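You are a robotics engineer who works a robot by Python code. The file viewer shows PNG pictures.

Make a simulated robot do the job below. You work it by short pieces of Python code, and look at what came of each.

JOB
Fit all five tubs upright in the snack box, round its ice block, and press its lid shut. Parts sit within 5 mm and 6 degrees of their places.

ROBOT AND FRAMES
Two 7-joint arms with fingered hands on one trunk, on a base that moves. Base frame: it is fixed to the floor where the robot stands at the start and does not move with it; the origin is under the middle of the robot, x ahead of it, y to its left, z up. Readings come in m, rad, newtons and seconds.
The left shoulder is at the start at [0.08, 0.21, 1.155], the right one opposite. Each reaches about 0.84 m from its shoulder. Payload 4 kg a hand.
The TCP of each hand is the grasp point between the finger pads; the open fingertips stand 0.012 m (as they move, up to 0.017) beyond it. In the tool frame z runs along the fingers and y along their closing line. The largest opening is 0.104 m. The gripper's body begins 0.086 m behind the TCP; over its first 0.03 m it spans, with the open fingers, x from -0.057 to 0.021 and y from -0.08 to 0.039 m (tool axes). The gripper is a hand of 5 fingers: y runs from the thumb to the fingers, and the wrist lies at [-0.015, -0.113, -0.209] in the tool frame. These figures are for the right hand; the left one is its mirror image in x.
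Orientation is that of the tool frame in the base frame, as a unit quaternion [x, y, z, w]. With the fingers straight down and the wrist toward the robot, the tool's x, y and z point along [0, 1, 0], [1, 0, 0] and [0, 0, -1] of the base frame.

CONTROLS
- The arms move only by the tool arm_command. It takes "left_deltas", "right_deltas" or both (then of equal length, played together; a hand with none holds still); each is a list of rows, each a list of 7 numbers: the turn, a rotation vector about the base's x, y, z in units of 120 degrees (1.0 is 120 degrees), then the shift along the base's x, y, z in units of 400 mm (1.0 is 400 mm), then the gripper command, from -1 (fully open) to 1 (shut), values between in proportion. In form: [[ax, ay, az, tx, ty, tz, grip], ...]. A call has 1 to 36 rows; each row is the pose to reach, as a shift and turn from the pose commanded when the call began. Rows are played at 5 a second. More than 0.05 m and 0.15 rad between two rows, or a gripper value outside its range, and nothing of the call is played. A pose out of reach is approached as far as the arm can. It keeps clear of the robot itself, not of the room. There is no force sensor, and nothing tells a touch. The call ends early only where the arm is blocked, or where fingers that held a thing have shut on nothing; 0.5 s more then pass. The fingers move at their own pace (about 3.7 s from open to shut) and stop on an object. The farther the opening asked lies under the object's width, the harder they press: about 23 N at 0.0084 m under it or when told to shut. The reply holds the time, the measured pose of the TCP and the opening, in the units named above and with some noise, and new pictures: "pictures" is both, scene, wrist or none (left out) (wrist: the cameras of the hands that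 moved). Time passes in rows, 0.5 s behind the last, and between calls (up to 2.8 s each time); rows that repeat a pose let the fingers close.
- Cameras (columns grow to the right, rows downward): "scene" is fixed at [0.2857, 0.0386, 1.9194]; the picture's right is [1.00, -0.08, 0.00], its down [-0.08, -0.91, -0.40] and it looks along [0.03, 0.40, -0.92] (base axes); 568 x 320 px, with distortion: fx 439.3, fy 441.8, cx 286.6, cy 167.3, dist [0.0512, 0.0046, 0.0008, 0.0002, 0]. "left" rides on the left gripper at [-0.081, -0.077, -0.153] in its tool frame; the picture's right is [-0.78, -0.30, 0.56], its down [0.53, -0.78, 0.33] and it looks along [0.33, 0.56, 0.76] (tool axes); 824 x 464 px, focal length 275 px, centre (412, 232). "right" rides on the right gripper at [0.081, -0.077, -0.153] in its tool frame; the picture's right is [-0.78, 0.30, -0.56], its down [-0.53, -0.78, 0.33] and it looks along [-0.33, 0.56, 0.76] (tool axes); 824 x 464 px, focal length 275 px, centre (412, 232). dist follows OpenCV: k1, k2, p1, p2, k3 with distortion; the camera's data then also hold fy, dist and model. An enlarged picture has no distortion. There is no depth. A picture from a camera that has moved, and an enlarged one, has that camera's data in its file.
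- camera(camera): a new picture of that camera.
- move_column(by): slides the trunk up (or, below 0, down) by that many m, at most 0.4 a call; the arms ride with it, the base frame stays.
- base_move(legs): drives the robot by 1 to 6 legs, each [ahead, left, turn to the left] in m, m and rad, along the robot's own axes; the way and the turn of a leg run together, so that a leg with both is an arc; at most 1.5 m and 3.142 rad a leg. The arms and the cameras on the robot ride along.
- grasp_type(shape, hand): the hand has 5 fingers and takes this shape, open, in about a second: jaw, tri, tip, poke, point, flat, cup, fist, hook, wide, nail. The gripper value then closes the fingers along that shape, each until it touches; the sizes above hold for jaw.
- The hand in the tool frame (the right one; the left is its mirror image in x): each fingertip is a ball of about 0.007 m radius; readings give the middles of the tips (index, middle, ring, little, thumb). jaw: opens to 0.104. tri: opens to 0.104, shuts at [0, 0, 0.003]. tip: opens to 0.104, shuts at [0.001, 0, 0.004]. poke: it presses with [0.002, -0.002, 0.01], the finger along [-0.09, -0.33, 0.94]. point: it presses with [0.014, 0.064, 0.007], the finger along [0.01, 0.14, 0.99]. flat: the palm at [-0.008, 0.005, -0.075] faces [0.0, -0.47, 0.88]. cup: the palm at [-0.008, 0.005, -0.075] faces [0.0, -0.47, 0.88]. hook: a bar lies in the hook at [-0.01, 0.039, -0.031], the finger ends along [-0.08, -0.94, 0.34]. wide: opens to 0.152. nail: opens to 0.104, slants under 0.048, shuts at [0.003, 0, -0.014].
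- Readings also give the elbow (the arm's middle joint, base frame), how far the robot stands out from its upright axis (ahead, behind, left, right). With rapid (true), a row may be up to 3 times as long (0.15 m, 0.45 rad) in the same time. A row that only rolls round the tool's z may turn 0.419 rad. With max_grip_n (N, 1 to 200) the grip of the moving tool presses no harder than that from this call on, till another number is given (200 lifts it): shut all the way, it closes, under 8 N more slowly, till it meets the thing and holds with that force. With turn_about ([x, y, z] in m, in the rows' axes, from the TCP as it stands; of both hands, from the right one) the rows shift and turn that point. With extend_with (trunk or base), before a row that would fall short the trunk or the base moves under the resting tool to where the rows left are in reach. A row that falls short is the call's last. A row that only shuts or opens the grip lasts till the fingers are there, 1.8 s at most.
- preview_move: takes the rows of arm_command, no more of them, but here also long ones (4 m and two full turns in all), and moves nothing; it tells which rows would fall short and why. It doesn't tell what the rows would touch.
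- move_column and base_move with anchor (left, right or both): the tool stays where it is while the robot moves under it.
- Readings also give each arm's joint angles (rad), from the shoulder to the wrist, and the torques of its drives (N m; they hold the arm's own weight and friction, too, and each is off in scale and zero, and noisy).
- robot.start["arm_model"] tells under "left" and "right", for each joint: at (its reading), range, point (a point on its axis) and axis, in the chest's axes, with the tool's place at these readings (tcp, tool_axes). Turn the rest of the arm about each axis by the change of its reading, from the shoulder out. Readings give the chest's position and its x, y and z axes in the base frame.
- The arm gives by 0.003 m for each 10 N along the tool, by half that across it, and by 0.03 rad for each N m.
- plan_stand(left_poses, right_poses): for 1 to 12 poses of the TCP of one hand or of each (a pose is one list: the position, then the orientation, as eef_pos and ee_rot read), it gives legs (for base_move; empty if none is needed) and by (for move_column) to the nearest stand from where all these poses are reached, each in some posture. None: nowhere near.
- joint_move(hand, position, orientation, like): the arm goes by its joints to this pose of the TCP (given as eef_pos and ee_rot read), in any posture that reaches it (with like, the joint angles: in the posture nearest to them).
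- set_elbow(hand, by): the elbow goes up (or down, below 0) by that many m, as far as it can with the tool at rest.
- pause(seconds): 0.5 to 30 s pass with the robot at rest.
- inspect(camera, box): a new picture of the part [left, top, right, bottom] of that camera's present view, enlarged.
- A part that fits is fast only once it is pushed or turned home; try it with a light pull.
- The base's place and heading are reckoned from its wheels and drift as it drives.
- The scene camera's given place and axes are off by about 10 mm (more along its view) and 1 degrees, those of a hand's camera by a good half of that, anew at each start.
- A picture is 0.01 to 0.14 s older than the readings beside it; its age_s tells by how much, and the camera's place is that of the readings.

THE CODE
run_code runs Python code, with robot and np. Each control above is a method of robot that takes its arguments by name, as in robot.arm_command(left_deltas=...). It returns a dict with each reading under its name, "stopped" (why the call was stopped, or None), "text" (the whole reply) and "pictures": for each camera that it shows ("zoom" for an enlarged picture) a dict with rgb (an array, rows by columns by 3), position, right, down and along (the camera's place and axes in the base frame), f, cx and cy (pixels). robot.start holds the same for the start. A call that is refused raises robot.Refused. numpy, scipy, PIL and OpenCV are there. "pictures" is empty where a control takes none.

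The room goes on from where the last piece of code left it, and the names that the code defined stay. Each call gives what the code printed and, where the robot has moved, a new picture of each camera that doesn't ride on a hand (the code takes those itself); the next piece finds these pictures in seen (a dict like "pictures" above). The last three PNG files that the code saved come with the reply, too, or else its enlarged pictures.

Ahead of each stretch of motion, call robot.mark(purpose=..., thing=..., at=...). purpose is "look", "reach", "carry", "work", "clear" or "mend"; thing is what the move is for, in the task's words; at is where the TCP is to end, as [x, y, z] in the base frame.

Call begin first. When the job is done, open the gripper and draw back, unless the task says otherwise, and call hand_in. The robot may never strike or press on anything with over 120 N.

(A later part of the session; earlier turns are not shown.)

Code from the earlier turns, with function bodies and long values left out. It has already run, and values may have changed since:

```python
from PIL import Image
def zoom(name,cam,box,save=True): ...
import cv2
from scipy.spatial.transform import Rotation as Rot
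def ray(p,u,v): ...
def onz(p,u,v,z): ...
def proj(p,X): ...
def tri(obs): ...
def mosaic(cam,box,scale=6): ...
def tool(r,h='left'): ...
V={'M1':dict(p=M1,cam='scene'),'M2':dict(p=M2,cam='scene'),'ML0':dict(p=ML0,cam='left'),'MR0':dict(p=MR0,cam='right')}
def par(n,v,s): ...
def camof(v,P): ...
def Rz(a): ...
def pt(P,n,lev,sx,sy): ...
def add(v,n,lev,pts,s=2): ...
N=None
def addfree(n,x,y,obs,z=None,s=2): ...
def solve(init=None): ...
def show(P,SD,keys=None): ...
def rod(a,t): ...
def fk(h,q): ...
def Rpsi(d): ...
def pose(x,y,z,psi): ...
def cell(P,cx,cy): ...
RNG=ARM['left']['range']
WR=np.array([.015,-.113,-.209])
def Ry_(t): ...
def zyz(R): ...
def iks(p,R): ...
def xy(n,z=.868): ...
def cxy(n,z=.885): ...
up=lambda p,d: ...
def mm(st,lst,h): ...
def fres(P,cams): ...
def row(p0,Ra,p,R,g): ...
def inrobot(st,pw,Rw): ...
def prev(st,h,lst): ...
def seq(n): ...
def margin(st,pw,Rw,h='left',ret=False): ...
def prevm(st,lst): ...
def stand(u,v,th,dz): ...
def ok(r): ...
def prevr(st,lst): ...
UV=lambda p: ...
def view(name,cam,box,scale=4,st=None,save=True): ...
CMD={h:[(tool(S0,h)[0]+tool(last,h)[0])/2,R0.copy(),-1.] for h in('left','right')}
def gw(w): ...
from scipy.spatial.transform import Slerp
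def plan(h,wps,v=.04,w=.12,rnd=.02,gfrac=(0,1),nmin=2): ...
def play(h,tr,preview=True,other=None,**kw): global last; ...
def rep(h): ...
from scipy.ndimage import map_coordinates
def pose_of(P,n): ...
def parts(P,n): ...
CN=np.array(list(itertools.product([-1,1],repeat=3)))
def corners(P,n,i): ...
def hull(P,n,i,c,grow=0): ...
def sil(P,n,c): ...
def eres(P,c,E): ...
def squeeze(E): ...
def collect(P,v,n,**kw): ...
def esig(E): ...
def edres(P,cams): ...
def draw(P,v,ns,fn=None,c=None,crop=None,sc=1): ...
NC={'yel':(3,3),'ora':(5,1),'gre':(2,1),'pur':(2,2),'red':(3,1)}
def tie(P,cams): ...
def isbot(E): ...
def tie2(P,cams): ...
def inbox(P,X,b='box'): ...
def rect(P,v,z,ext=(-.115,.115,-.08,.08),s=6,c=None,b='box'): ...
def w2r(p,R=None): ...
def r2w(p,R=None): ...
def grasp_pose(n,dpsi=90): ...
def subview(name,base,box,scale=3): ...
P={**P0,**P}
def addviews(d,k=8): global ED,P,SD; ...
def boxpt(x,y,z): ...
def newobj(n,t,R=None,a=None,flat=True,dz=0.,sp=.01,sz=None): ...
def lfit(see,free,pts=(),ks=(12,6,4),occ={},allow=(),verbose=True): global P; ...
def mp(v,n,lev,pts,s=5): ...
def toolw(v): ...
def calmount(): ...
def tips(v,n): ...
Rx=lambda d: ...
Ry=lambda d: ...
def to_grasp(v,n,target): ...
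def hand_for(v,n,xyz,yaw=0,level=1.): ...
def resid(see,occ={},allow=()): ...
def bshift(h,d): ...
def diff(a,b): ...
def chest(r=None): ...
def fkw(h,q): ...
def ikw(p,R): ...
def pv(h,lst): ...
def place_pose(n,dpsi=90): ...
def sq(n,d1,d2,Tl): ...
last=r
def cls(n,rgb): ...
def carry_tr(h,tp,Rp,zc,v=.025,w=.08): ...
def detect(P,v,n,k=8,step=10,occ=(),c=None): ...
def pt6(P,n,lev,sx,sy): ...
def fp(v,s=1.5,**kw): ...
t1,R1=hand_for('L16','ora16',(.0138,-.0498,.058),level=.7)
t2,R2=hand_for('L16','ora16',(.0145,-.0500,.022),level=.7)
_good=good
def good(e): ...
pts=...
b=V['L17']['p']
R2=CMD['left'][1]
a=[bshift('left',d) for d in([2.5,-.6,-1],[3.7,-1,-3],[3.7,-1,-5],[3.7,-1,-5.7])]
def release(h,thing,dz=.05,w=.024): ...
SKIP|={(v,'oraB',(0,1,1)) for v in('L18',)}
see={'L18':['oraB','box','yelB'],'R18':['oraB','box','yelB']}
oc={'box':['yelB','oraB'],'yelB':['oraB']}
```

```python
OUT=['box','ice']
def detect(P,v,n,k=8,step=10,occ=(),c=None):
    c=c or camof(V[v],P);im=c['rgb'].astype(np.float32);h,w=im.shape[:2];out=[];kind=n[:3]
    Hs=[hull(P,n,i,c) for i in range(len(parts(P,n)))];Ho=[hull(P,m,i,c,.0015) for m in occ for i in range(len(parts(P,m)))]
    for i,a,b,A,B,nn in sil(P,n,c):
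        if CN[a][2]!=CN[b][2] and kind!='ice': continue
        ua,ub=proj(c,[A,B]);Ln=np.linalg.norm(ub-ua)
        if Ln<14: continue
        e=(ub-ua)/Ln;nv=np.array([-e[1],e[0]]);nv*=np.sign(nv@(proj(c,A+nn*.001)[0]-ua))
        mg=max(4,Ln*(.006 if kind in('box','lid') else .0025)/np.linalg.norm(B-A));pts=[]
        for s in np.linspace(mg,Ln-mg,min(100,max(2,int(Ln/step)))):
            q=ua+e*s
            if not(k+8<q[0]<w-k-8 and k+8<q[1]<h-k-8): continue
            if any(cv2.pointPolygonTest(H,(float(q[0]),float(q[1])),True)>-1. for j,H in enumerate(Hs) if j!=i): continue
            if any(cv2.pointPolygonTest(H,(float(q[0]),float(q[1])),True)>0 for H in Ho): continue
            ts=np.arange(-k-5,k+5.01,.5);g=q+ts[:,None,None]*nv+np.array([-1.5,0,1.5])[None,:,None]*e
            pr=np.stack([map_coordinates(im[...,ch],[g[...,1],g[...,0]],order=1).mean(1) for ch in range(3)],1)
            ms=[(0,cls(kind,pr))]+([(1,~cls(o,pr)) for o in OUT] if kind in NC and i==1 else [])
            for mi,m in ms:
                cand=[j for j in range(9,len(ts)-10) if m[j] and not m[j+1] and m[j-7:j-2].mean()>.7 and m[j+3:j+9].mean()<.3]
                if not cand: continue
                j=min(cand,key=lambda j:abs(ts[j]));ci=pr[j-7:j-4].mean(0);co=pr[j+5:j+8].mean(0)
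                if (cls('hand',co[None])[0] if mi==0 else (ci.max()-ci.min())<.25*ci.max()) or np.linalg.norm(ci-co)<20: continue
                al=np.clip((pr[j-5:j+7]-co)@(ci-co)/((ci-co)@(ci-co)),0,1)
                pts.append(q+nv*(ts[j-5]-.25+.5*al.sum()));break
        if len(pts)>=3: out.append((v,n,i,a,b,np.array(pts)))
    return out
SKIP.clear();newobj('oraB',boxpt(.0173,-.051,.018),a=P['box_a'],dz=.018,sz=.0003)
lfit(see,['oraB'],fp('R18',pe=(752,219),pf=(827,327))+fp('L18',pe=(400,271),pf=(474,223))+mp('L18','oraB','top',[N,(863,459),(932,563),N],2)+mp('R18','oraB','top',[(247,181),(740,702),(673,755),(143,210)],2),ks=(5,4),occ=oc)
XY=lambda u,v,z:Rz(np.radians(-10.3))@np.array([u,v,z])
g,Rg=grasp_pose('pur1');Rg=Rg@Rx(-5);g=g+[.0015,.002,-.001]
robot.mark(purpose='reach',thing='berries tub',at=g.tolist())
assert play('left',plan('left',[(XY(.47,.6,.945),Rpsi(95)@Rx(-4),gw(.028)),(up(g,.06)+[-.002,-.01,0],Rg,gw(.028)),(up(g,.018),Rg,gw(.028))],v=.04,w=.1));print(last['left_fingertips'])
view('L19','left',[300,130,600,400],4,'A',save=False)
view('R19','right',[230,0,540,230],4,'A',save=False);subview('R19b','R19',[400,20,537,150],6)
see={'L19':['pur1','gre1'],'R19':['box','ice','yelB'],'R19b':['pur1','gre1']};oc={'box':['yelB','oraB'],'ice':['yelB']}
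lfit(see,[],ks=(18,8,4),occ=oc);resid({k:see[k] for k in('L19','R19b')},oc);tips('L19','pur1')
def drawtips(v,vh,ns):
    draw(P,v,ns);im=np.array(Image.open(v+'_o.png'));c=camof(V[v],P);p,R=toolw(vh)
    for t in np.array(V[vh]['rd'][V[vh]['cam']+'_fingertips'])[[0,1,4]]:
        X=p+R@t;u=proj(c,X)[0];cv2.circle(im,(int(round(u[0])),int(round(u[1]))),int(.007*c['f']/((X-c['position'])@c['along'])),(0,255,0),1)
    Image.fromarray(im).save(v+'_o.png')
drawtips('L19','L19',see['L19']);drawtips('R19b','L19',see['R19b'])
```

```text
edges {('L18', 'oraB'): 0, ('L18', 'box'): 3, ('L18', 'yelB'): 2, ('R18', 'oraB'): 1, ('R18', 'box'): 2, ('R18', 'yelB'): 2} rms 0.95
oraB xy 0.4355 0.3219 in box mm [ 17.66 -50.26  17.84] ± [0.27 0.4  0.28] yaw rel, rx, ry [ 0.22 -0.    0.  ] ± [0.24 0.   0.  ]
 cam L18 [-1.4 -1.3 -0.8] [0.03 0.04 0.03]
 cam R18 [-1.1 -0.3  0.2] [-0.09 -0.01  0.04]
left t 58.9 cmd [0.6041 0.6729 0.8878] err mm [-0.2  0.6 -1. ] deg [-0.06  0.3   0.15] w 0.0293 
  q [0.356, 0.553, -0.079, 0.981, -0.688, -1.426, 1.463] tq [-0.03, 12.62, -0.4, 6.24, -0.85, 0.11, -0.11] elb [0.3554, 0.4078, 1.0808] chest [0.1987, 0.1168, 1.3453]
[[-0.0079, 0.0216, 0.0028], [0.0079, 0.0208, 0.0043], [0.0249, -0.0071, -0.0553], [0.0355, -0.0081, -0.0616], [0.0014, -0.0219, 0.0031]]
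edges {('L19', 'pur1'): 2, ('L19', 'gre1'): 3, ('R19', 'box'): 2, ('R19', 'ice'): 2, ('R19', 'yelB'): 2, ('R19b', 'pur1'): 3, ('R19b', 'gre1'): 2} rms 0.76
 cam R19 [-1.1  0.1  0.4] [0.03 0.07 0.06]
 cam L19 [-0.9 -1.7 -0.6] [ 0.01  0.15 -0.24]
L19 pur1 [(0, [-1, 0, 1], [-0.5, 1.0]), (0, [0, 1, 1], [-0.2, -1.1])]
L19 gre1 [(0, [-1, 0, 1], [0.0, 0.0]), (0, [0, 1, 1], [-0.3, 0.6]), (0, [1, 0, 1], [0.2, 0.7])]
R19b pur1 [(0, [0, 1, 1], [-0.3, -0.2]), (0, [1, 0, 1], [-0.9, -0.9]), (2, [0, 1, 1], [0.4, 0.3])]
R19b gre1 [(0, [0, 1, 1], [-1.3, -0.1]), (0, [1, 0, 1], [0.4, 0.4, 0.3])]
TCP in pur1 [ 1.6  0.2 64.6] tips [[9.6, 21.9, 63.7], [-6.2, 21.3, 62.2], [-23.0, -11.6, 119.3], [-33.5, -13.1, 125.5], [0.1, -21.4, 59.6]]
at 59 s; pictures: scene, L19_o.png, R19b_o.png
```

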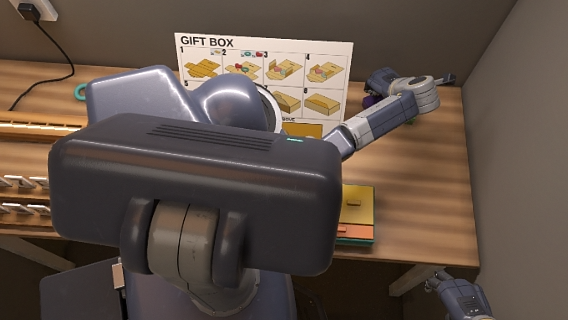

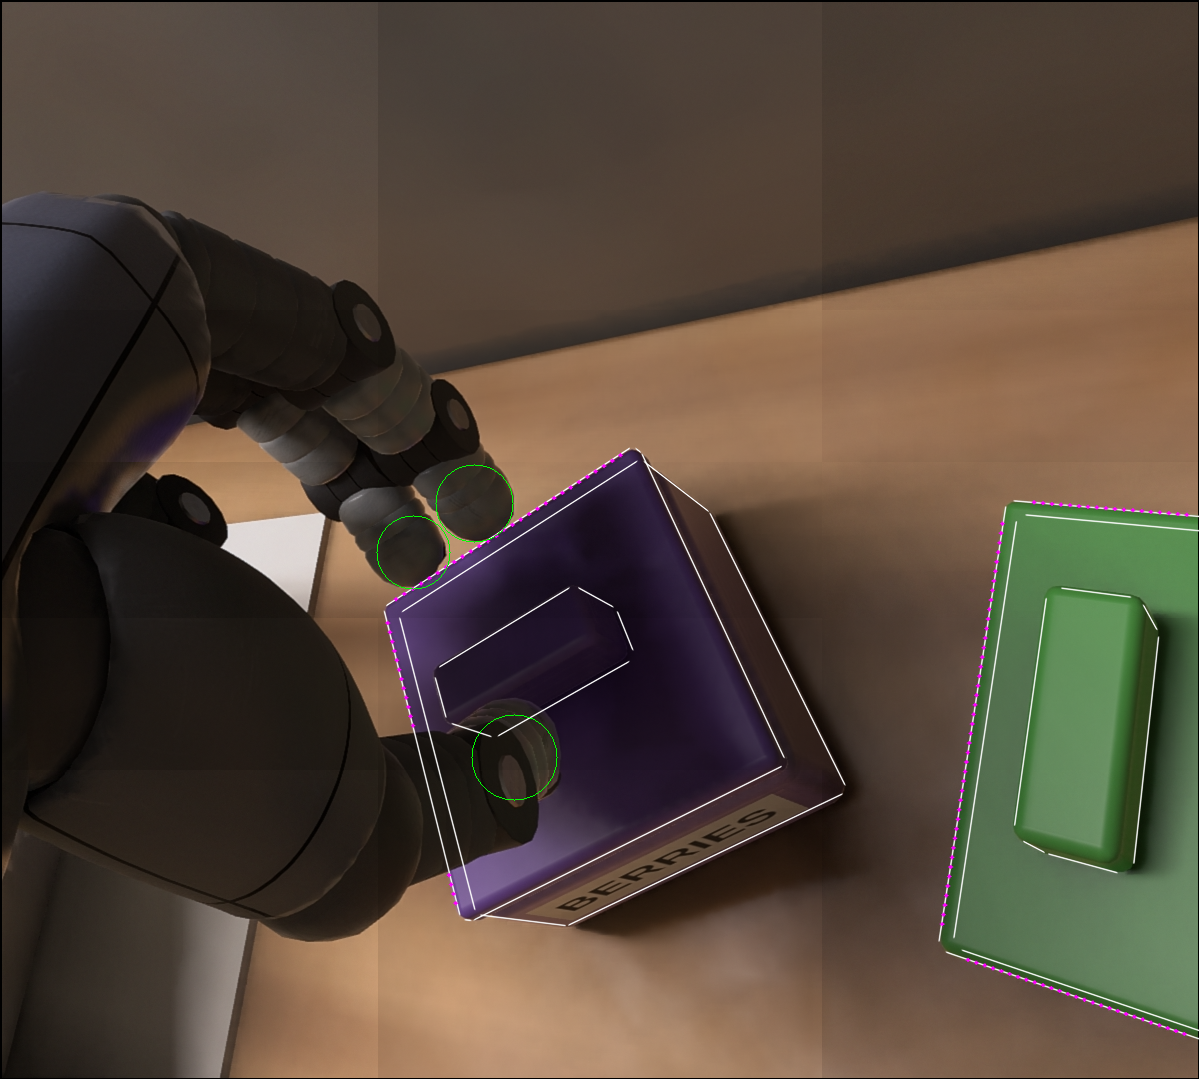

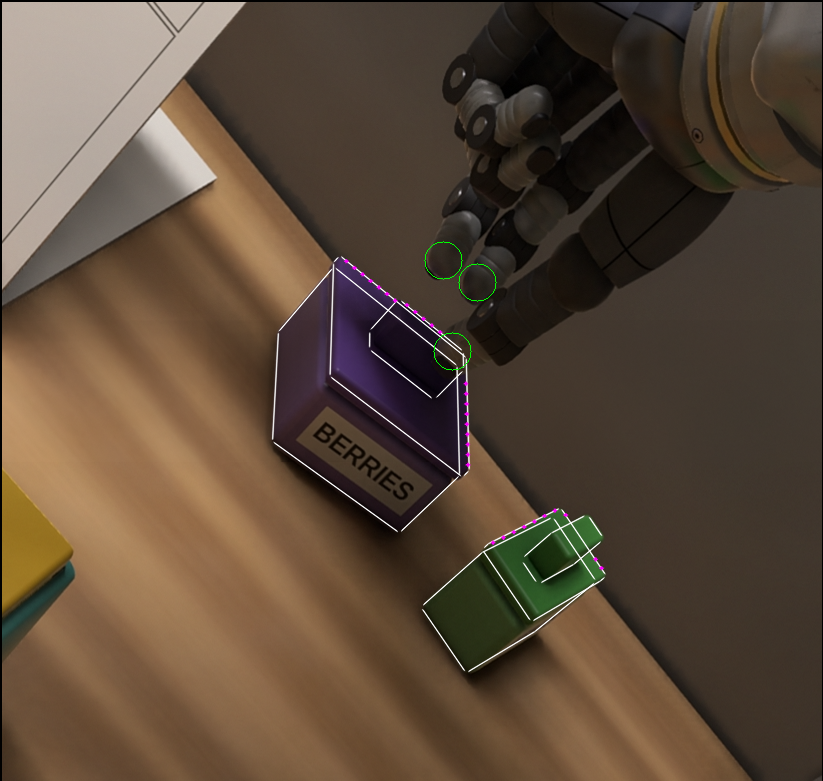

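```python
Rg=CMD['left'][1]@Rx(2)
g=to_grasp('L19','pur1',[0,0,.0466]);print(g)
robot.mark(purpose='reach',thing='berries tub',at=g.tolist())
assert play('left',plan('left',[(g,Rg,gw(.02))],v=.012)+[(g,Rg,1.)],max_grip_n=10);print(last['left_fingertips'])
view('L20','left',[300,130,620,400],4,'A',save=False)
view('R20','right',[230,0,540,230],4,'A',save=False);subview('R20b','R20',[400,20,537,150],6)
newobj('pur20',[P['pur1_x'],P['pur1_y']],a=P['pur1_a'])
see={'L20':['pur20','gre1'],'R20':['box','ice','yelB'],'R20b':['pur20','gre1']}
lfit(see,['pur20'],ks=(16,8,4),occ=oc);resid({k:see[k] for k in('L20','R20b')},oc);tips('L20','pur20')
drawtips('L20','L20',see['L20']);drawtips('R20b','L20',see['R20b'])
```

```text
[0.6027 0.6722 0.8698]
left t 61.3 cmd [0.6027 0.6722 0.8698] err mm [ 1.1 -0.3  0.4] deg [ 0.14 -0.07 -0.23] w 0.0076 
  q [0.365, 0.548, -0.065, 0.942, -0.663, -1.379, 1.471] tq [0.71, 11.63, -0.14, 5.3, -0.74, 0.05, -0.12] elb [0.3557, 0.4077, 1.0815] chest [0.1984, 0.1163, 1.3453]
[[-0.0087, 0.0106, 0.0042], [0.0094, 0.0097, 0.0038], [0.0259, -0.0067, -0.0601], [0.036, -0.0077, -0.0661], [0.0003, -0.0126, 0.0038]]
edges {('L20', 'pur20'): 2, ('L20', 'gre1'): 3, ('R20', 'box'): 2, ('R20', 'ice'): 2, ('R20', 'yelB'): 2, ('R20b', 'pur20'): 2, ('R20b', 'gre1'): 2} rms 0.65
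pur20 xy 0.6056 0.6722 in box mm [121.84 325.03  -0.  ] ± [0.27 0.22 0.01] yaw rel, rx, ry [27.41 -0.    0.  ] ± [0.24 0.   0.  ]
 cam L20 [-1.2 -3.3 -0.6] [-0.11  0.17 -0.11]
 cam R20 [-0.9  0.1  0.4] [0.04 0.08 0.07]
L20 pur20 [(0, [-1, 0, 1], [-0.3, -0.1]), (0, [0, 1, 1], [-0.0, 0.1])]
L20 gre1 [(0, [-1, 0, 1], [0.5, -0.1]), (0, [0, 1, 1], [-0.7, 1.0]), (0, [1, 0, 1], [-0.2, 0.6])]
R20b pur20 [(0, [0, 1, 1], [-0.0, -0.3]), (0, [1, 0, 1], [-0.7, -0.4])]
R20b gre1 [(0, [0, 1, 1], [-1.0, 0.1]), (0, [1, 0, 1], [0.4, 0.4, 0.3])]
TCP in pur20 [ 0.5 -0.1 47.6] tips [[9.3, 10.6, 44.0], [-8.8, 9.9, 44.4], [-25.4, -9.8, 107.3], [-35.5, -11.0, 113.3], [0.1, -12.5, 43.1]]
at 61 s; pictures: scene, L20_o.png, R20b_o.png
```

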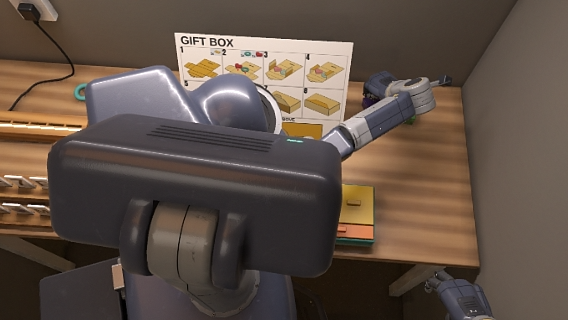

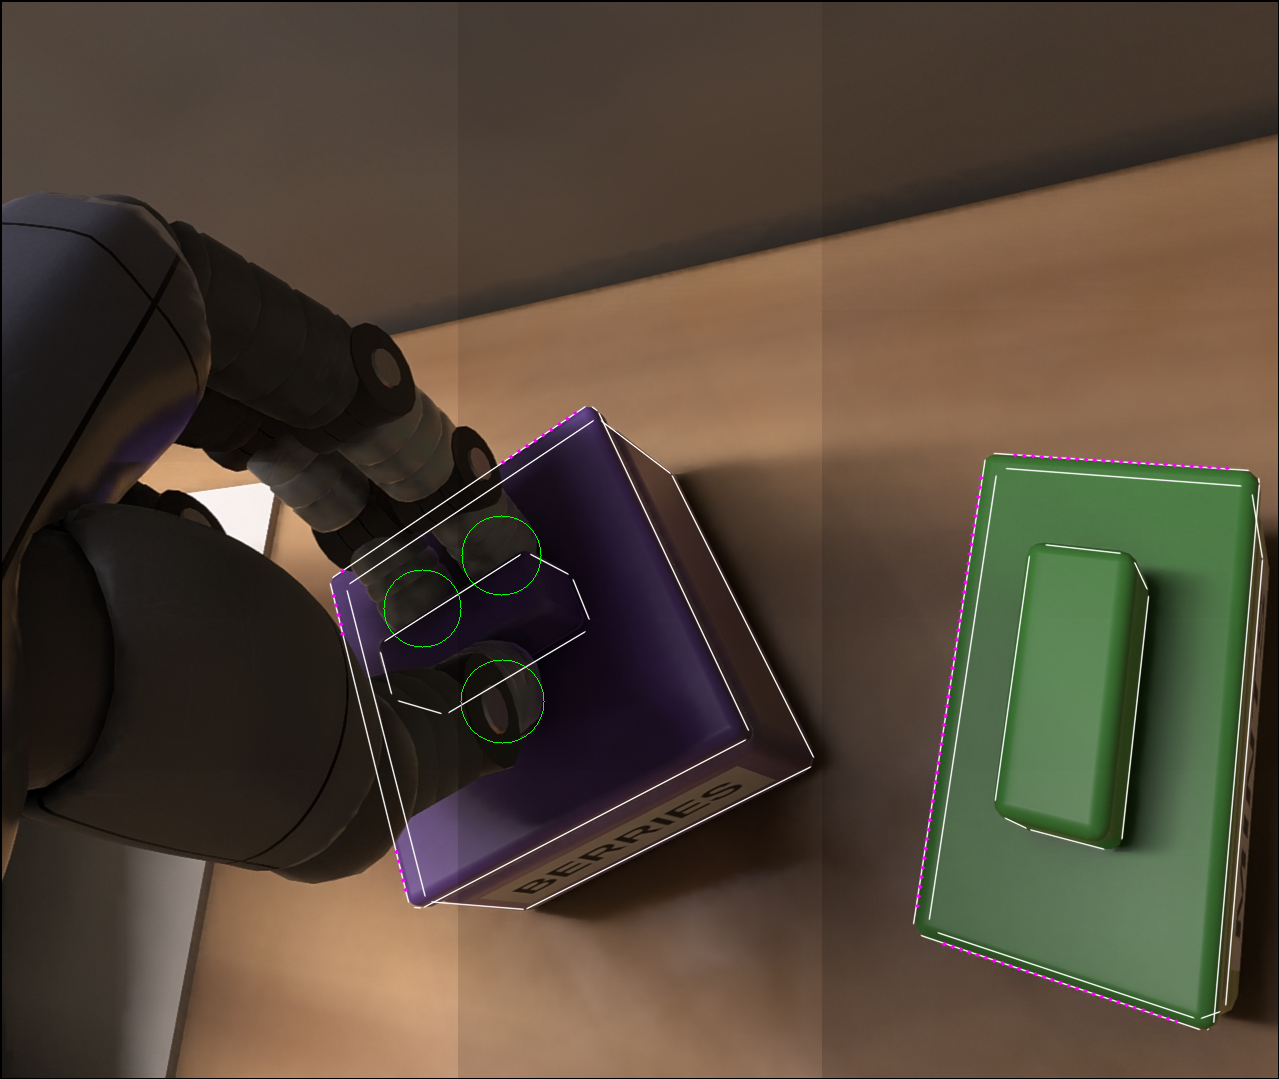

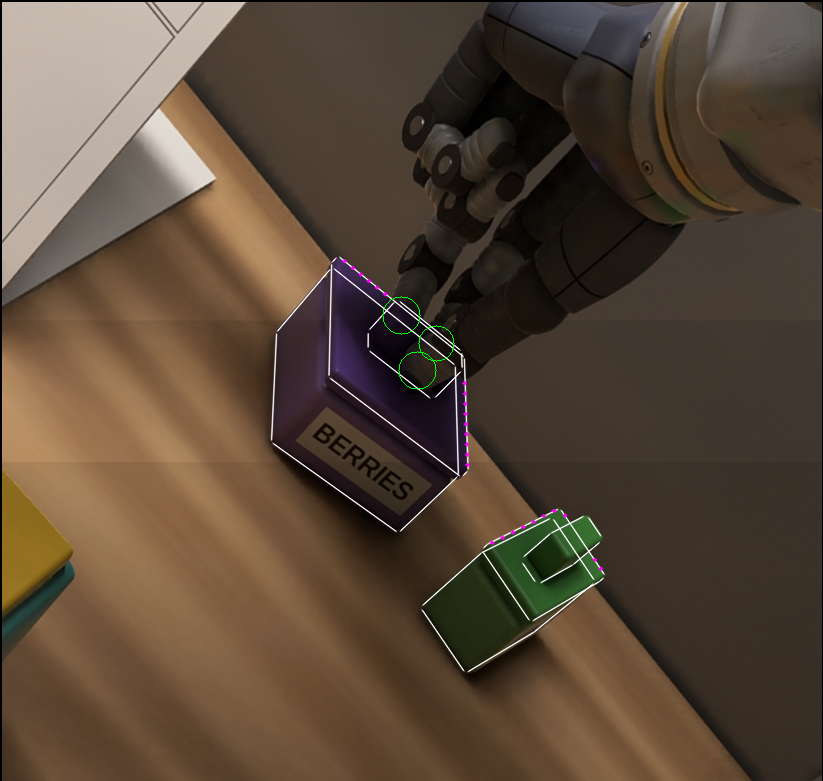

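```python
tp,Rp=hand_for('L20','pur20',(-.036,0,.061));tp=tp+[0,-.001,.001]
def carry_via(h,wps,v=.025,w=.08):
    c0,Ra,_=CMD[h];pre=[(up(c0,x),Ra,1.) for x in(.002,.006,.013)];sv=CMD[h];CMD[h]=[pre[-1][0],Ra,1.]
    tr=plan(h,[(p,R,1) for p,R in wps],v=v,w=w,rnd=.015);CMD[h]=sv;return pre+tr
def mixR(a,b,s): return Slerp([0,1],Rot.from_matrix([a,b]))(s).as_matrix()
c0,Ra,_=CMD['left'];zc=c0[2]+.085
tr=carry_via('left',[(up(c0,.04),Ra),(XY(.478,.70,zc-.005),mixR(Ra,Rp,.15)),(XY(.45,.60,zc),mixR(Ra,Rp,.45)),(np.r_[tp[:2]+[.004,.006],zc],Rp),(tp,Rp)]);print(len(tr))
print(pv('left',[(p,R) for p,R,_ in tr]+[(up(tp,-d),Rp) for d in(.01,.02,.03,.045)]))
robot.mark(purpose='carry',thing='berries tub',at=(tp-[0,0,.044]).tolist())
assert play('left',tr);print(last['left_fingertips'])
view('L21','left',[280,90,700,440],3,'A',save=False)
view('R21','right',[230,0,480,200],5,'A',save=False)
newobj('pur21',boxpt(-.036,0,.061),a=P['box_a'],flat=False)
see={'L21':['pur21','box','yelB'],'R21':['pur21','box','yelB']};oc={'box':['yelB','oraB','pur21'],'yelB':['pur21','oraB']}
lfit(see,['pur21'],fp('R21',pf=(827,327)),ks=(16,8,5,4),occ=oc,allow=['pur21']);resid(see,oc,['pur21']);tips('L21','pur21')
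for v in see: draw(P,v,see[v]+['oraB'])
```

```text
23
every row is in reach
left t 66.3 cmd [0.3894 0.3797 0.9318] err mm [-0.4 -0.4 -0.4] deg [-0.24 -0.04  0.05] w 0.0079 
  q [-0.044, -0.586, -0.415, 2.15, -0.92, -1.611, 1.574] tq [0.32, -0.04, -0.47, 5.98, -0.93, -0.02, -0.15] elb [0.0559, 0.3196, 1.1067] chest [0.1962, 0.1144, 1.3469]
[[-0.0087, 0.0106, 0.0042], [0.0094, 0.0097, 0.0038], [0.0246, -0.0037, -0.0662], [0.0368, -0.0052, -0.0712], [0.0003, -0.0126, 0.0038]]
edges {('L21', 'pur21'): 4, ('L21', 'box'): 3, ('L21', 'yelB'): 3, ('R21', 'pur21'): 3, ('R21', 'box'): 2, ('R21', 'yelB'): 2} rms 0.72
pur21 xy 0.3927 0.3795 in box mm [-34.85  -1.35  61.09] ± [0.2  0.51 0.42] yaw rel, rx, ry [-0.16  0.28 -1.44] ± [0.49 0.63 0.54]
 cam L21 [-1.6 -0.7 -0.2] [0.04 0.05 0.04]
 cam R21 [-1.4  0.5  0.6] [-0.02  0.06  0.03]
L21 pur21 [(0, [-1, 0, 1], [0.1, -0.0]), (0, [0, 1, 1], [0.9, 0.7]), (1, [0, -1, -1], [0.6, 0.8]), (1, [1, 0, -1], [0.3, 0.3])]
L21 box [(0, [-1, 0, 1], [-1.0, -0.1]), (0, [0, 1, 1], [0.0, 0.2]), (0, [1, 0, 1], [0.3, 0.0])]
L21 yelB [(0, [-1, 0, 1], [0.3, -0.5]), (0, [0, 1, 1], [-0.6, -0.3]), (0, [1, 0, 1], [-0.4, -0.2])]
R21 pur21 [(0, [0, 1, 1], [-0.0, -0.4]), (1, [1, 0, -1], [-0.2, 0.9]), (1, [0, -1, -1], [0.6, 1.2])]
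R21 box [(0, [-1, 0, 1], [0.2, -0.1]), (0, [0, 1, 1], [1.0, 0.9])]
R21 yelB [(0, [-1, 0, 1], [-0.3, -0.1]), (0, [0, 1, 1], [-0.1, -0.1])]
TCP in pur21 [-0.6  0.5 47.1] tips [[8.0, 11.3, 43.1], [-10.1, 10.4, 43.9], [-23.7, -6.2, 113.6], [-35.8, -7.9, 118.8], [-1.0, -11.9, 42.7]]
at 66 s; pictures: scene, L21_o.png, R21_o.png
```

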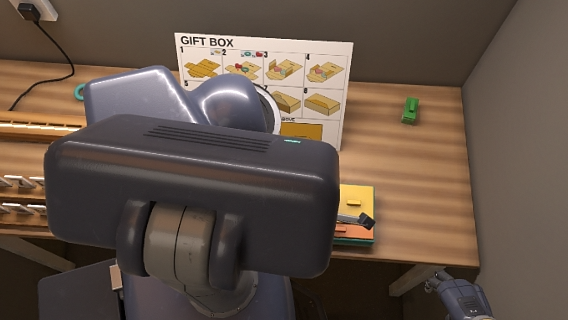

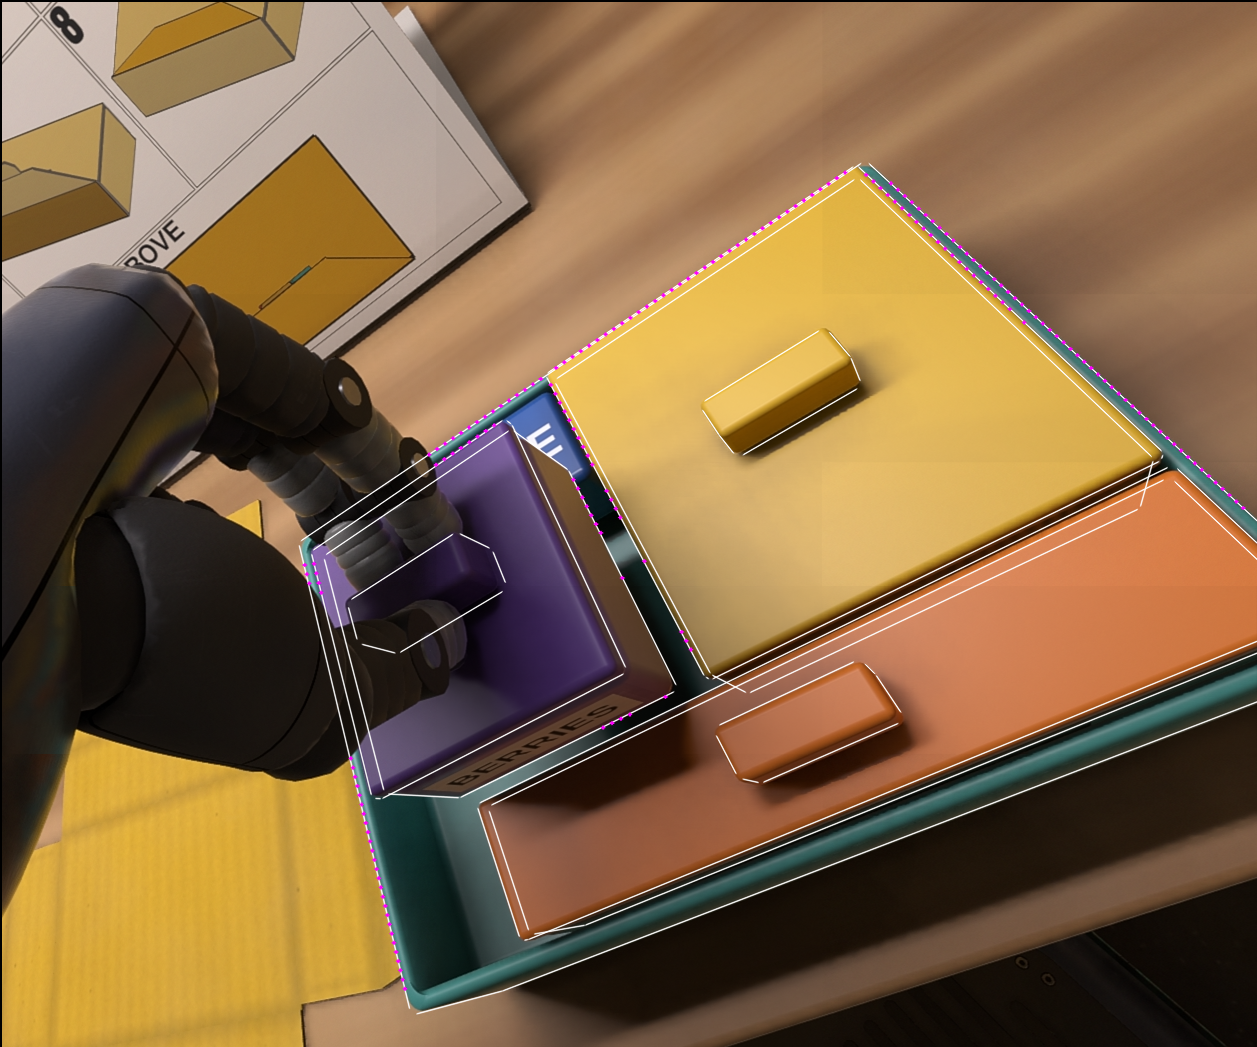

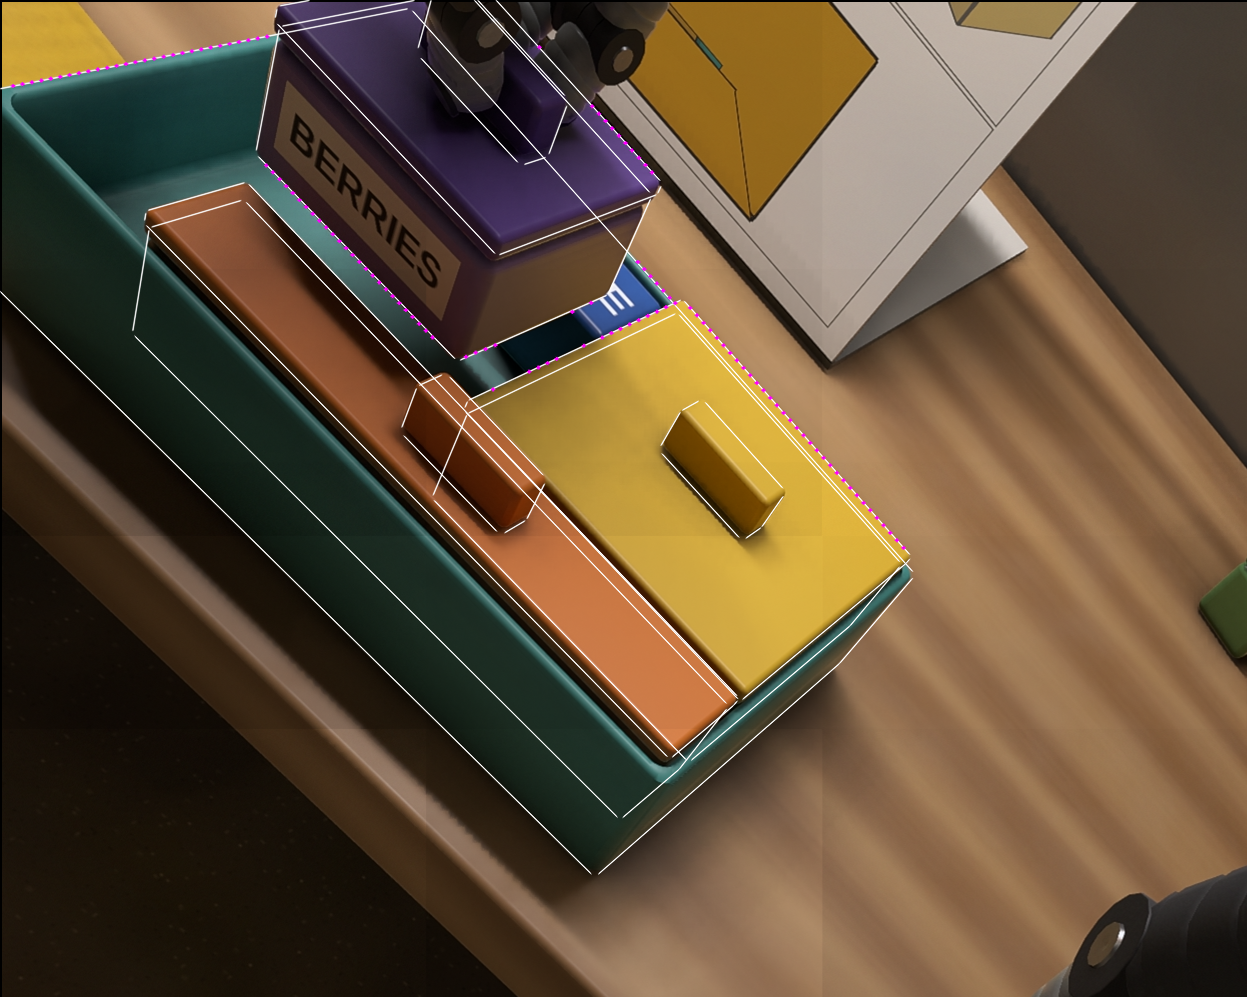

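```python
t1,R1=hand_for('L21','pur21',(-.0348,.0003,.059),level=.6)
t2,R2=hand_for('L21','pur21',(-.0342,.0002,.022),level=.6)
robot.mark(purpose='carry',thing='berries tub',at=(t2-[0,0,.004]).tolist())
assert play('left',plan('left',[(t1,R1,1),(t2,R2,1)],v=.007,rnd=.001))
view('L22','left',[280,90,700,440],3,'A',save=False)
view('R22','right',[230,0,480,200],5,'A',save=False)
newobj('pur22',boxpt(-.0342,0,.0225),a=P['box_a'],flat=False)
see={'L22':['pur22','box','yelB'],'R22':['pur22','box','yelB']};oc={'box':['yelB','oraB','pur22'],'yelB':['pur22','oraB']}
lfit(see,['pur22'],fp('R22',pf=(827,327)),ks=(12,6,4),occ=oc);resid(see,oc);tips('L22','pur22')
for v in see: draw(P,v,['pur22'])
```

```text
left t 68.2 cmd [0.3911 0.3811 0.8927] err mm [0.7 0.4 1. ] deg [-0.25  0.11 -0.08] w 0.009 
  q [-0.03, -0.571, -0.377, 2.021, -0.894, -1.518, 1.623] tq [0.35, -0.03, 0.21, 5.83, -1.17, -0.04, -0.07] elb [0.0622, 0.3172, 1.1028] chest [0.1962, 0.1141, 1.3469]
edges {('L22', 'pur22'): 2, ('L22', 'box'): 3, ('L22', 'yelB'): 3, ('R22', 'pur22'): 2, ('R22', 'box'): 2, ('R22', 'yelB'): 2} rms 0.63
pur22 xy 0.3941 0.3815 in box mm [-33.82   0.92  22.06] ± [0.62 1.69 1.44] yaw rel, rx, ry [ 0.4  -0.63 -0.37] ± [1.44 1.72 1.55]
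 cam L22 [-2.  -0.9 -0.3] [0.   0.03 0.03]
 cam R22 [-1.9 -0.8  0.2] [-0.09  0.08  0.06]
L22 pur22 [(0, [-1, 0, 1], [-0.3, -0.6]), (0, [0, 1, 1], [0.1, 0.0])]
L22 box [(0, [-1, 0, 1], [-0.2, 0.4]), (0, [0, 1, 1], [-0.0, 0.4]), (0, [1, 0, 1], [0.2, 0.3])]
L22 yelB [(0, [-1, 0, 1], [-0.1, -0.1]), (0, [0, 1, 1], [-0.3, 0.0]), (0, [1, 0, 1], [-0.6, -0.1])]
R22 pur22 [(0, [-1, 0, 1], [-0.1, 0.4]), (0, [0, 1, 1], [-0.3, 0.3])]
R22 box [(0, [-1, 0, 1], [-0.2, -0.3]), (0, [0, 1, 1], [0.7, 0.7])]
R22 yelB [(0, [-1, 0, 1], [-0.3, -0.0]), (0, [0, 1, 1], [-0.4, -0.2])]
TCP in pur22 [-0.1 -0.1 47.6] tips [[7.8, 10.2, 44.9], [-9.6, 10.5, 45.1], [-23.4, -7.3, 114.0], [-35.5, -9.0, 119.1], [-0.7, -12.5, 43.1]]
at 68 s; pictures: scene, L22_o.png, R22_o.png
```

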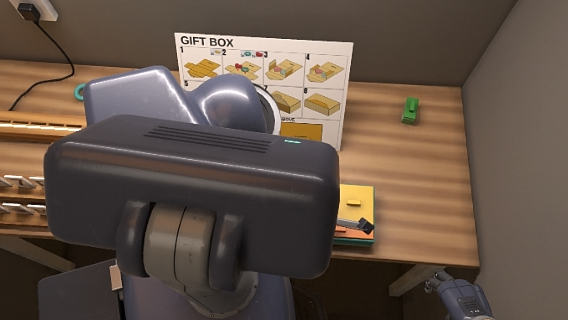

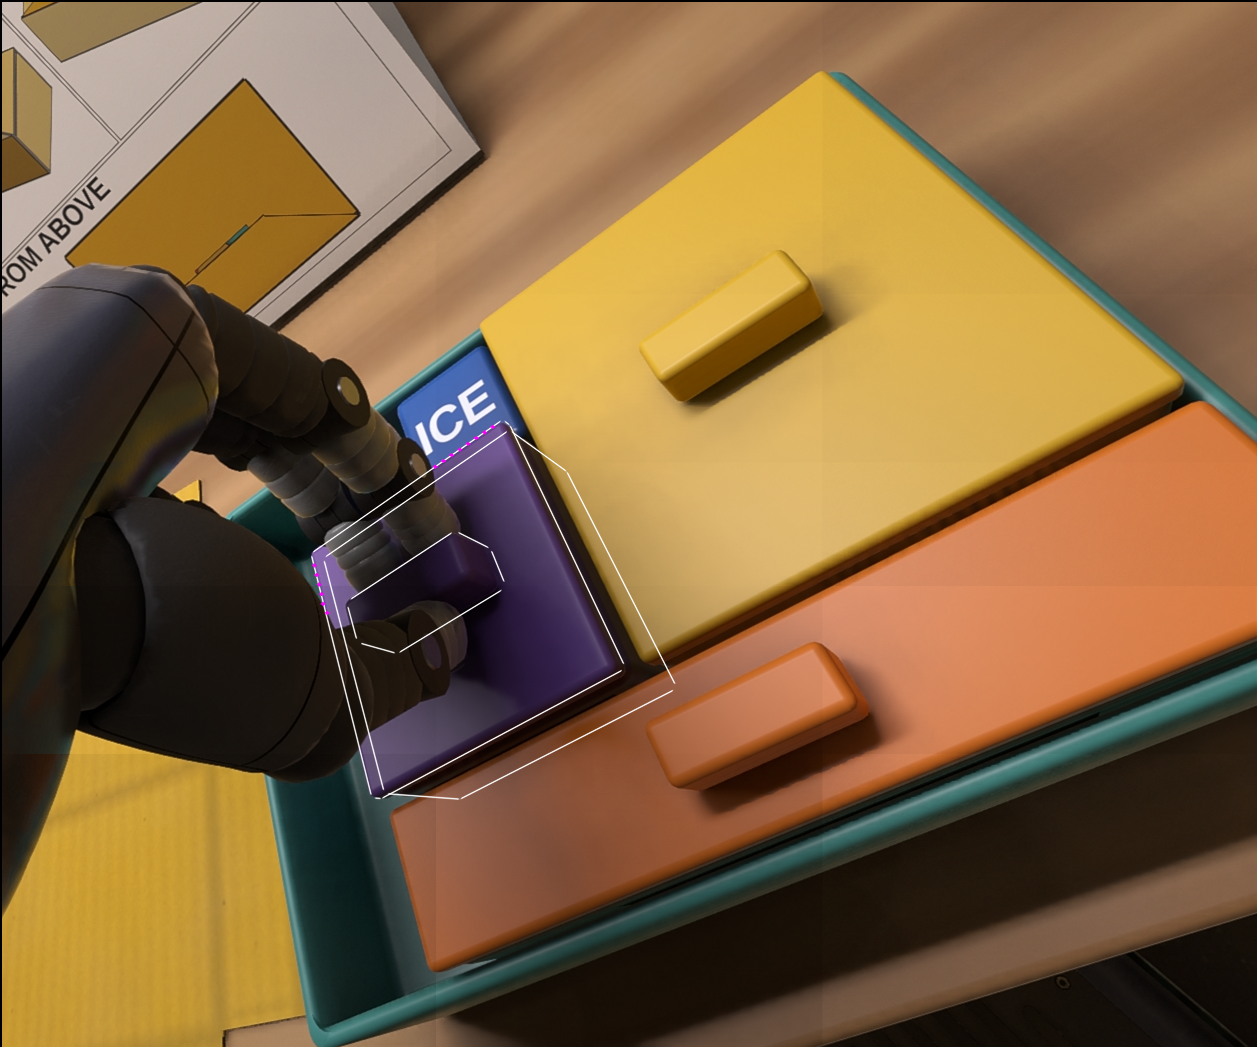

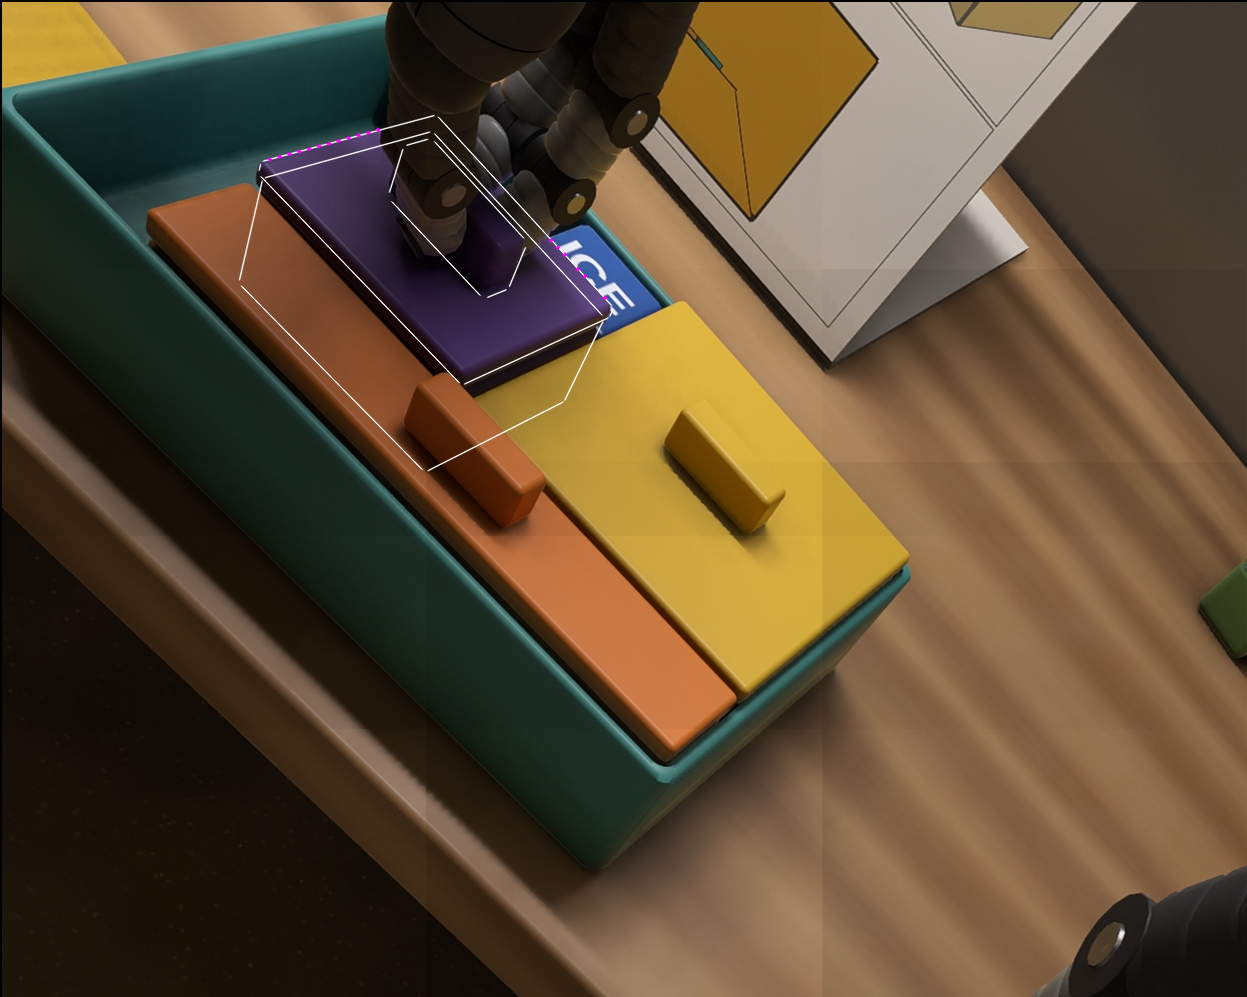

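```python
R2=CMD['left'][1]
a=[bshift('left',d) for d in([.9,-.7,-2],[.9,-.7,-4.2],[.9,-.7,-5.2])]
robot.mark(purpose='carry',thing='berries tub',at=a[-1].tolist())
assert play('left',[(x,R2,1) for x in a])
assert release('left','berries tub',.045)
view('L23','left',[280,90,700,440],3,'A',save=False)
view('R23','right',[230,0,480,200],5,'A',save=False)
newobj('purB',boxpt(-.033,-.0003,.018),a=P['box_a'],dz=.018,sz=.0003)
see={'L23':['purB','box','yelB'],'R23':['purB','box','yelB']};oc={'box':['yelB','oraB','purB'],'yelB':['purB','oraB']}
lfit(see,['purB'],fp('R23',pf=(827,327)),ks=(12,6,4),occ=oc)
draw(P,'L23',['purB'])
c=dict(camof(V['L2'],P));c.update(f=275.4,cx=412,cy=232)
ps=dict(seen['scene']);cs=camof(V['M1'],P);ps.update({k:cs[k] for k in('position','right','down','along')})
PT,e=tri([(c,386,262),(ps,353,42)]);print('poster top',UV(PT),e)
PB=pt(P,'pc','free',0,0);POST=np.array([PB+(PT-PB)*s+XY(-d,0,0) for s in np.linspace(0,1,31) for d in np.linspace(0,.42,43)])
def segd(a,b): d=b-a;t=np.clip((POST-a)@d/(d@d),0,1);return np.linalg.norm(POST-a-t[:,None]*d,axis=1).min()
for ty,tx in((10,-2),(15,-2),(15,0),(20,0)):
    g,Rg=grasp_pose('gre1',-90);Rg=Rg@Ry(ty)@Rx(tx);W=g+Rg@WR;q,E=ikw(g,Rg);mg=np.minimum(q-RNG[:,0],RNG[:,1]-q).min(1)
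    print(ty,tx,'wrist',UV(W),[(UV(E[i]).round(2).tolist(),round(segd(r2w(W),r2w(E[i])),3)) for i in np.where((mg>.1)&(q[:,5]<0)&(q[:,1]>0)&(np.abs(q[:,2])<1.7))[0][::5]])
```

```text
left t 69.1 cmd [0.3919 0.3803 0.8875] err mm [0.5 0.1 0.2] deg [-0.14  0.1   0.03] w 0.0094 
  q [-0.03, -0.571, -0.379, 2.005, -0.897, -1.511, 1.637] tq [0.18, -0.92, -0.55, 5.24, -0.4, -0.05, -0.18] elb [0.0622, 0.3172, 1.1028] chest [0.1962, 0.1143, 1.3469]
left t 71.5 cmd [0.3919 0.3803 0.9325] err mm [-1.7  1.7  1.2] deg [-0.25  0.11 -0.08] w 0.0268 
  q [-0.028, -0.562, -0.417, 2.15, -0.911, -1.632, 1.536] tq [0.26, -0.89, -0.1, 5.47, -0.81, 0.16, -0.08] elb [0.0629, 0.316, 1.101] chest [0.1962, 0.1143, 1.3469]
edges {('L23', 'purB'): 2, ('L23', 'box'): 3, ('L23', 'yelB'): 3, ('R23', 'purB'): 2, ('R23', 'box'): 2, ('R23', 'yelB'): 2} rms 0.72
purB xy 0.3934 0.381 in box mm [-34.35   0.31  18.11] ± [0.21 0.31 0.26] yaw rel, rx, ry [0.97 0.   0.  ] ± [0.22 0.   0.  ]
 cam R23 [-1.8 -0.9  0.4] [-0.1   0.07  0.07]
 cam L23 [-1.6 -0.8 -0.7] [-0.   -0.    0.14]
poster top [0.3733 0.7803 1.0905] [np.float64(0.00020779669243690352), np.float64(0.0002077966924370469)]
10 -2 wrist [0.4397 0.7621 1.0752] [([0.23, 0.55, 1.12], np.float64(0.052)), ([0.2, 0.6, 1.15], np.float64(0.047)), ([0.41, 0.49, 1.2], np.float64(0.07)), ([0.37, 0.48, 1.15], np.float64(0.069)), ([0.32, 0.49, 1.11], np.float64(0.065)), ([0.26, 0.52, 1.1], np.float64(0.058))]
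15 -2 wrist [0.4361 0.7447 1.0726] [([0.22, 0.54, 1.1], np.float64(0.058)), ([0.19, 0.59, 1.15], np.float64(0.054)), ([0.41, 0.47, 1.19], np.float64(0.069)), ([0.37, 0.46, 1.13], np.float64(0.069)), ([0.31, 0.47, 1.1], np.float64(0.068)), ([0.25, 0.51, 1.09], np.float64(0.062))]
15 0 wrist [0.443  0.7422 1.0765] [([0.22, 0.54, 1.1], np.float64(0.066)), ([0.19, 0.59, 1.15], np.float64(0.06)), ([0.41, 0.47, 1.19], np.float64(0.077)), ([0.37, 0.46, 1.14], np.float64(0.077)), ([0.31, 0.47, 1.1], np.float64(0.076)), ([0.25, 0.51, 1.09], np.float64(0.07))]
20 0 wrist [0.4394 0.7248 1.0723] [([0.21, 0.53, 1.09], np.float64(0.072)), ([0.18, 0.59, 1.14], np.float64(0.068)), ([0.41, 0.45, 1.18], np.float64(0.079)), ([0.36, 0.44, 1.12], np.float64(0.079)), ([0.29, 0.46, 1.09], np.float64(0.078)), ([0.23, 0.51, 1.09], np.float64(0.075))]
at 72 s; pictures: scene, L23_o.png
```

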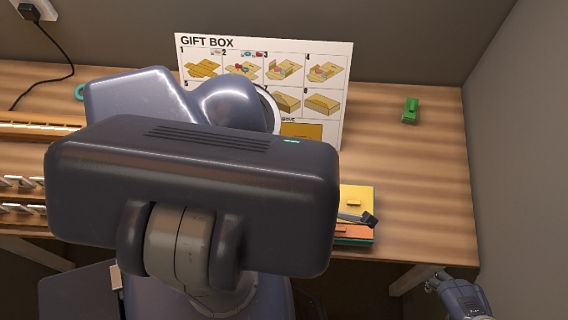

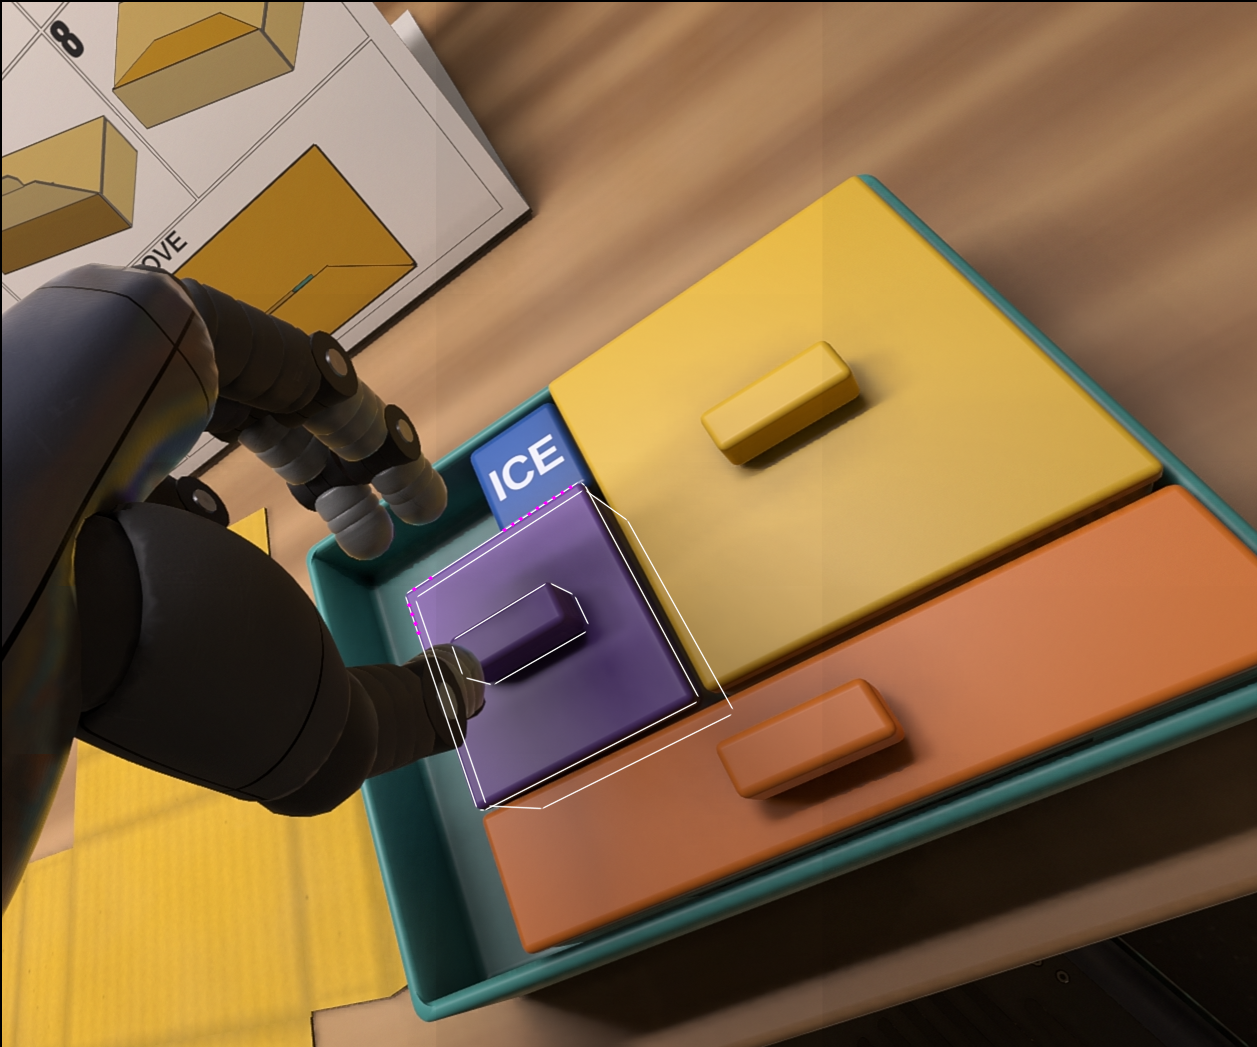

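```python
def clear(q,h='left'):
    p,R,ps,ax=fkw(h,np.array(q));A=chest()[1];W=r2w(ps[5]);E=r2w(ps[3]);a6=A@ax[5];a7=-(A@ax[6])
    d=POST-W;al=np.abs(d@a6);ra=np.linalg.norm(np.cross(d,a6),axis=1)
    hous=np.hypot(np.maximum(al-.038,0),np.maximum(ra-.036,0)).min()
    vv=XY(0,1,0);wall=.862-(W@vv+.038*abs(a6@vv)+.036*np.sqrt(1-(a6@vv)**2))
    return np.round([hous,segd(W,E)-.038,segd(W,W+a7*.17)-.04,wall],3)
for ty,tx,dl in((0,0,0),(6,0,0),(6,0,8),(8,0,12),(10,0,0),(8,1.5,8),(8,0,20)):
    g,Rg=grasp_pose('gre1',-90+dl);Rg=Rg@Ry(ty)@Rx(tx);W=g+Rg@WR;q,E=ikw(g,Rg);mg=np.minimum(q-RNG[:,0],RNG[:,1]-q).min(1)
    ids=np.where((mg>.1)&(q[:,5]<0)&(q[:,1]>0))[0]
    print(ty,tx,dl,'wrist',UV(W).round(3),[(s,clear(q[ids[np.abs(q[ids,2]-s).argmin()]]).tolist()) for s in(-.8,0,.8)])
```

```text
Traceback (most recent call last):
  File "code58", line 11, in <module>
    print(ty,tx,dl,'wrist',UV(W).round(3),[(s,clear(q[ids[np.abs(q[ids,2]-s).argmin()]]).tolist()) for s in(-.8,0,.8)])
                                              ~~~~~^^^^^^^^^^^^^^^^^^^^^^^^^^^^^^^^^^^^^
  File "code58", line 3, in clear
    p,R,ps,ax=fkw(h,np.array(q));A=chest()[1];W=r2w(ps[5]);E=r2w(ps[3]);a6=A@ax[5];a7=-(A@ax[6])
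    ^^^^^^^^^
ValueError: not enough values to unpack (expected 4, got 3)
at 72 s; pictures: none, as the robot has not moved
```

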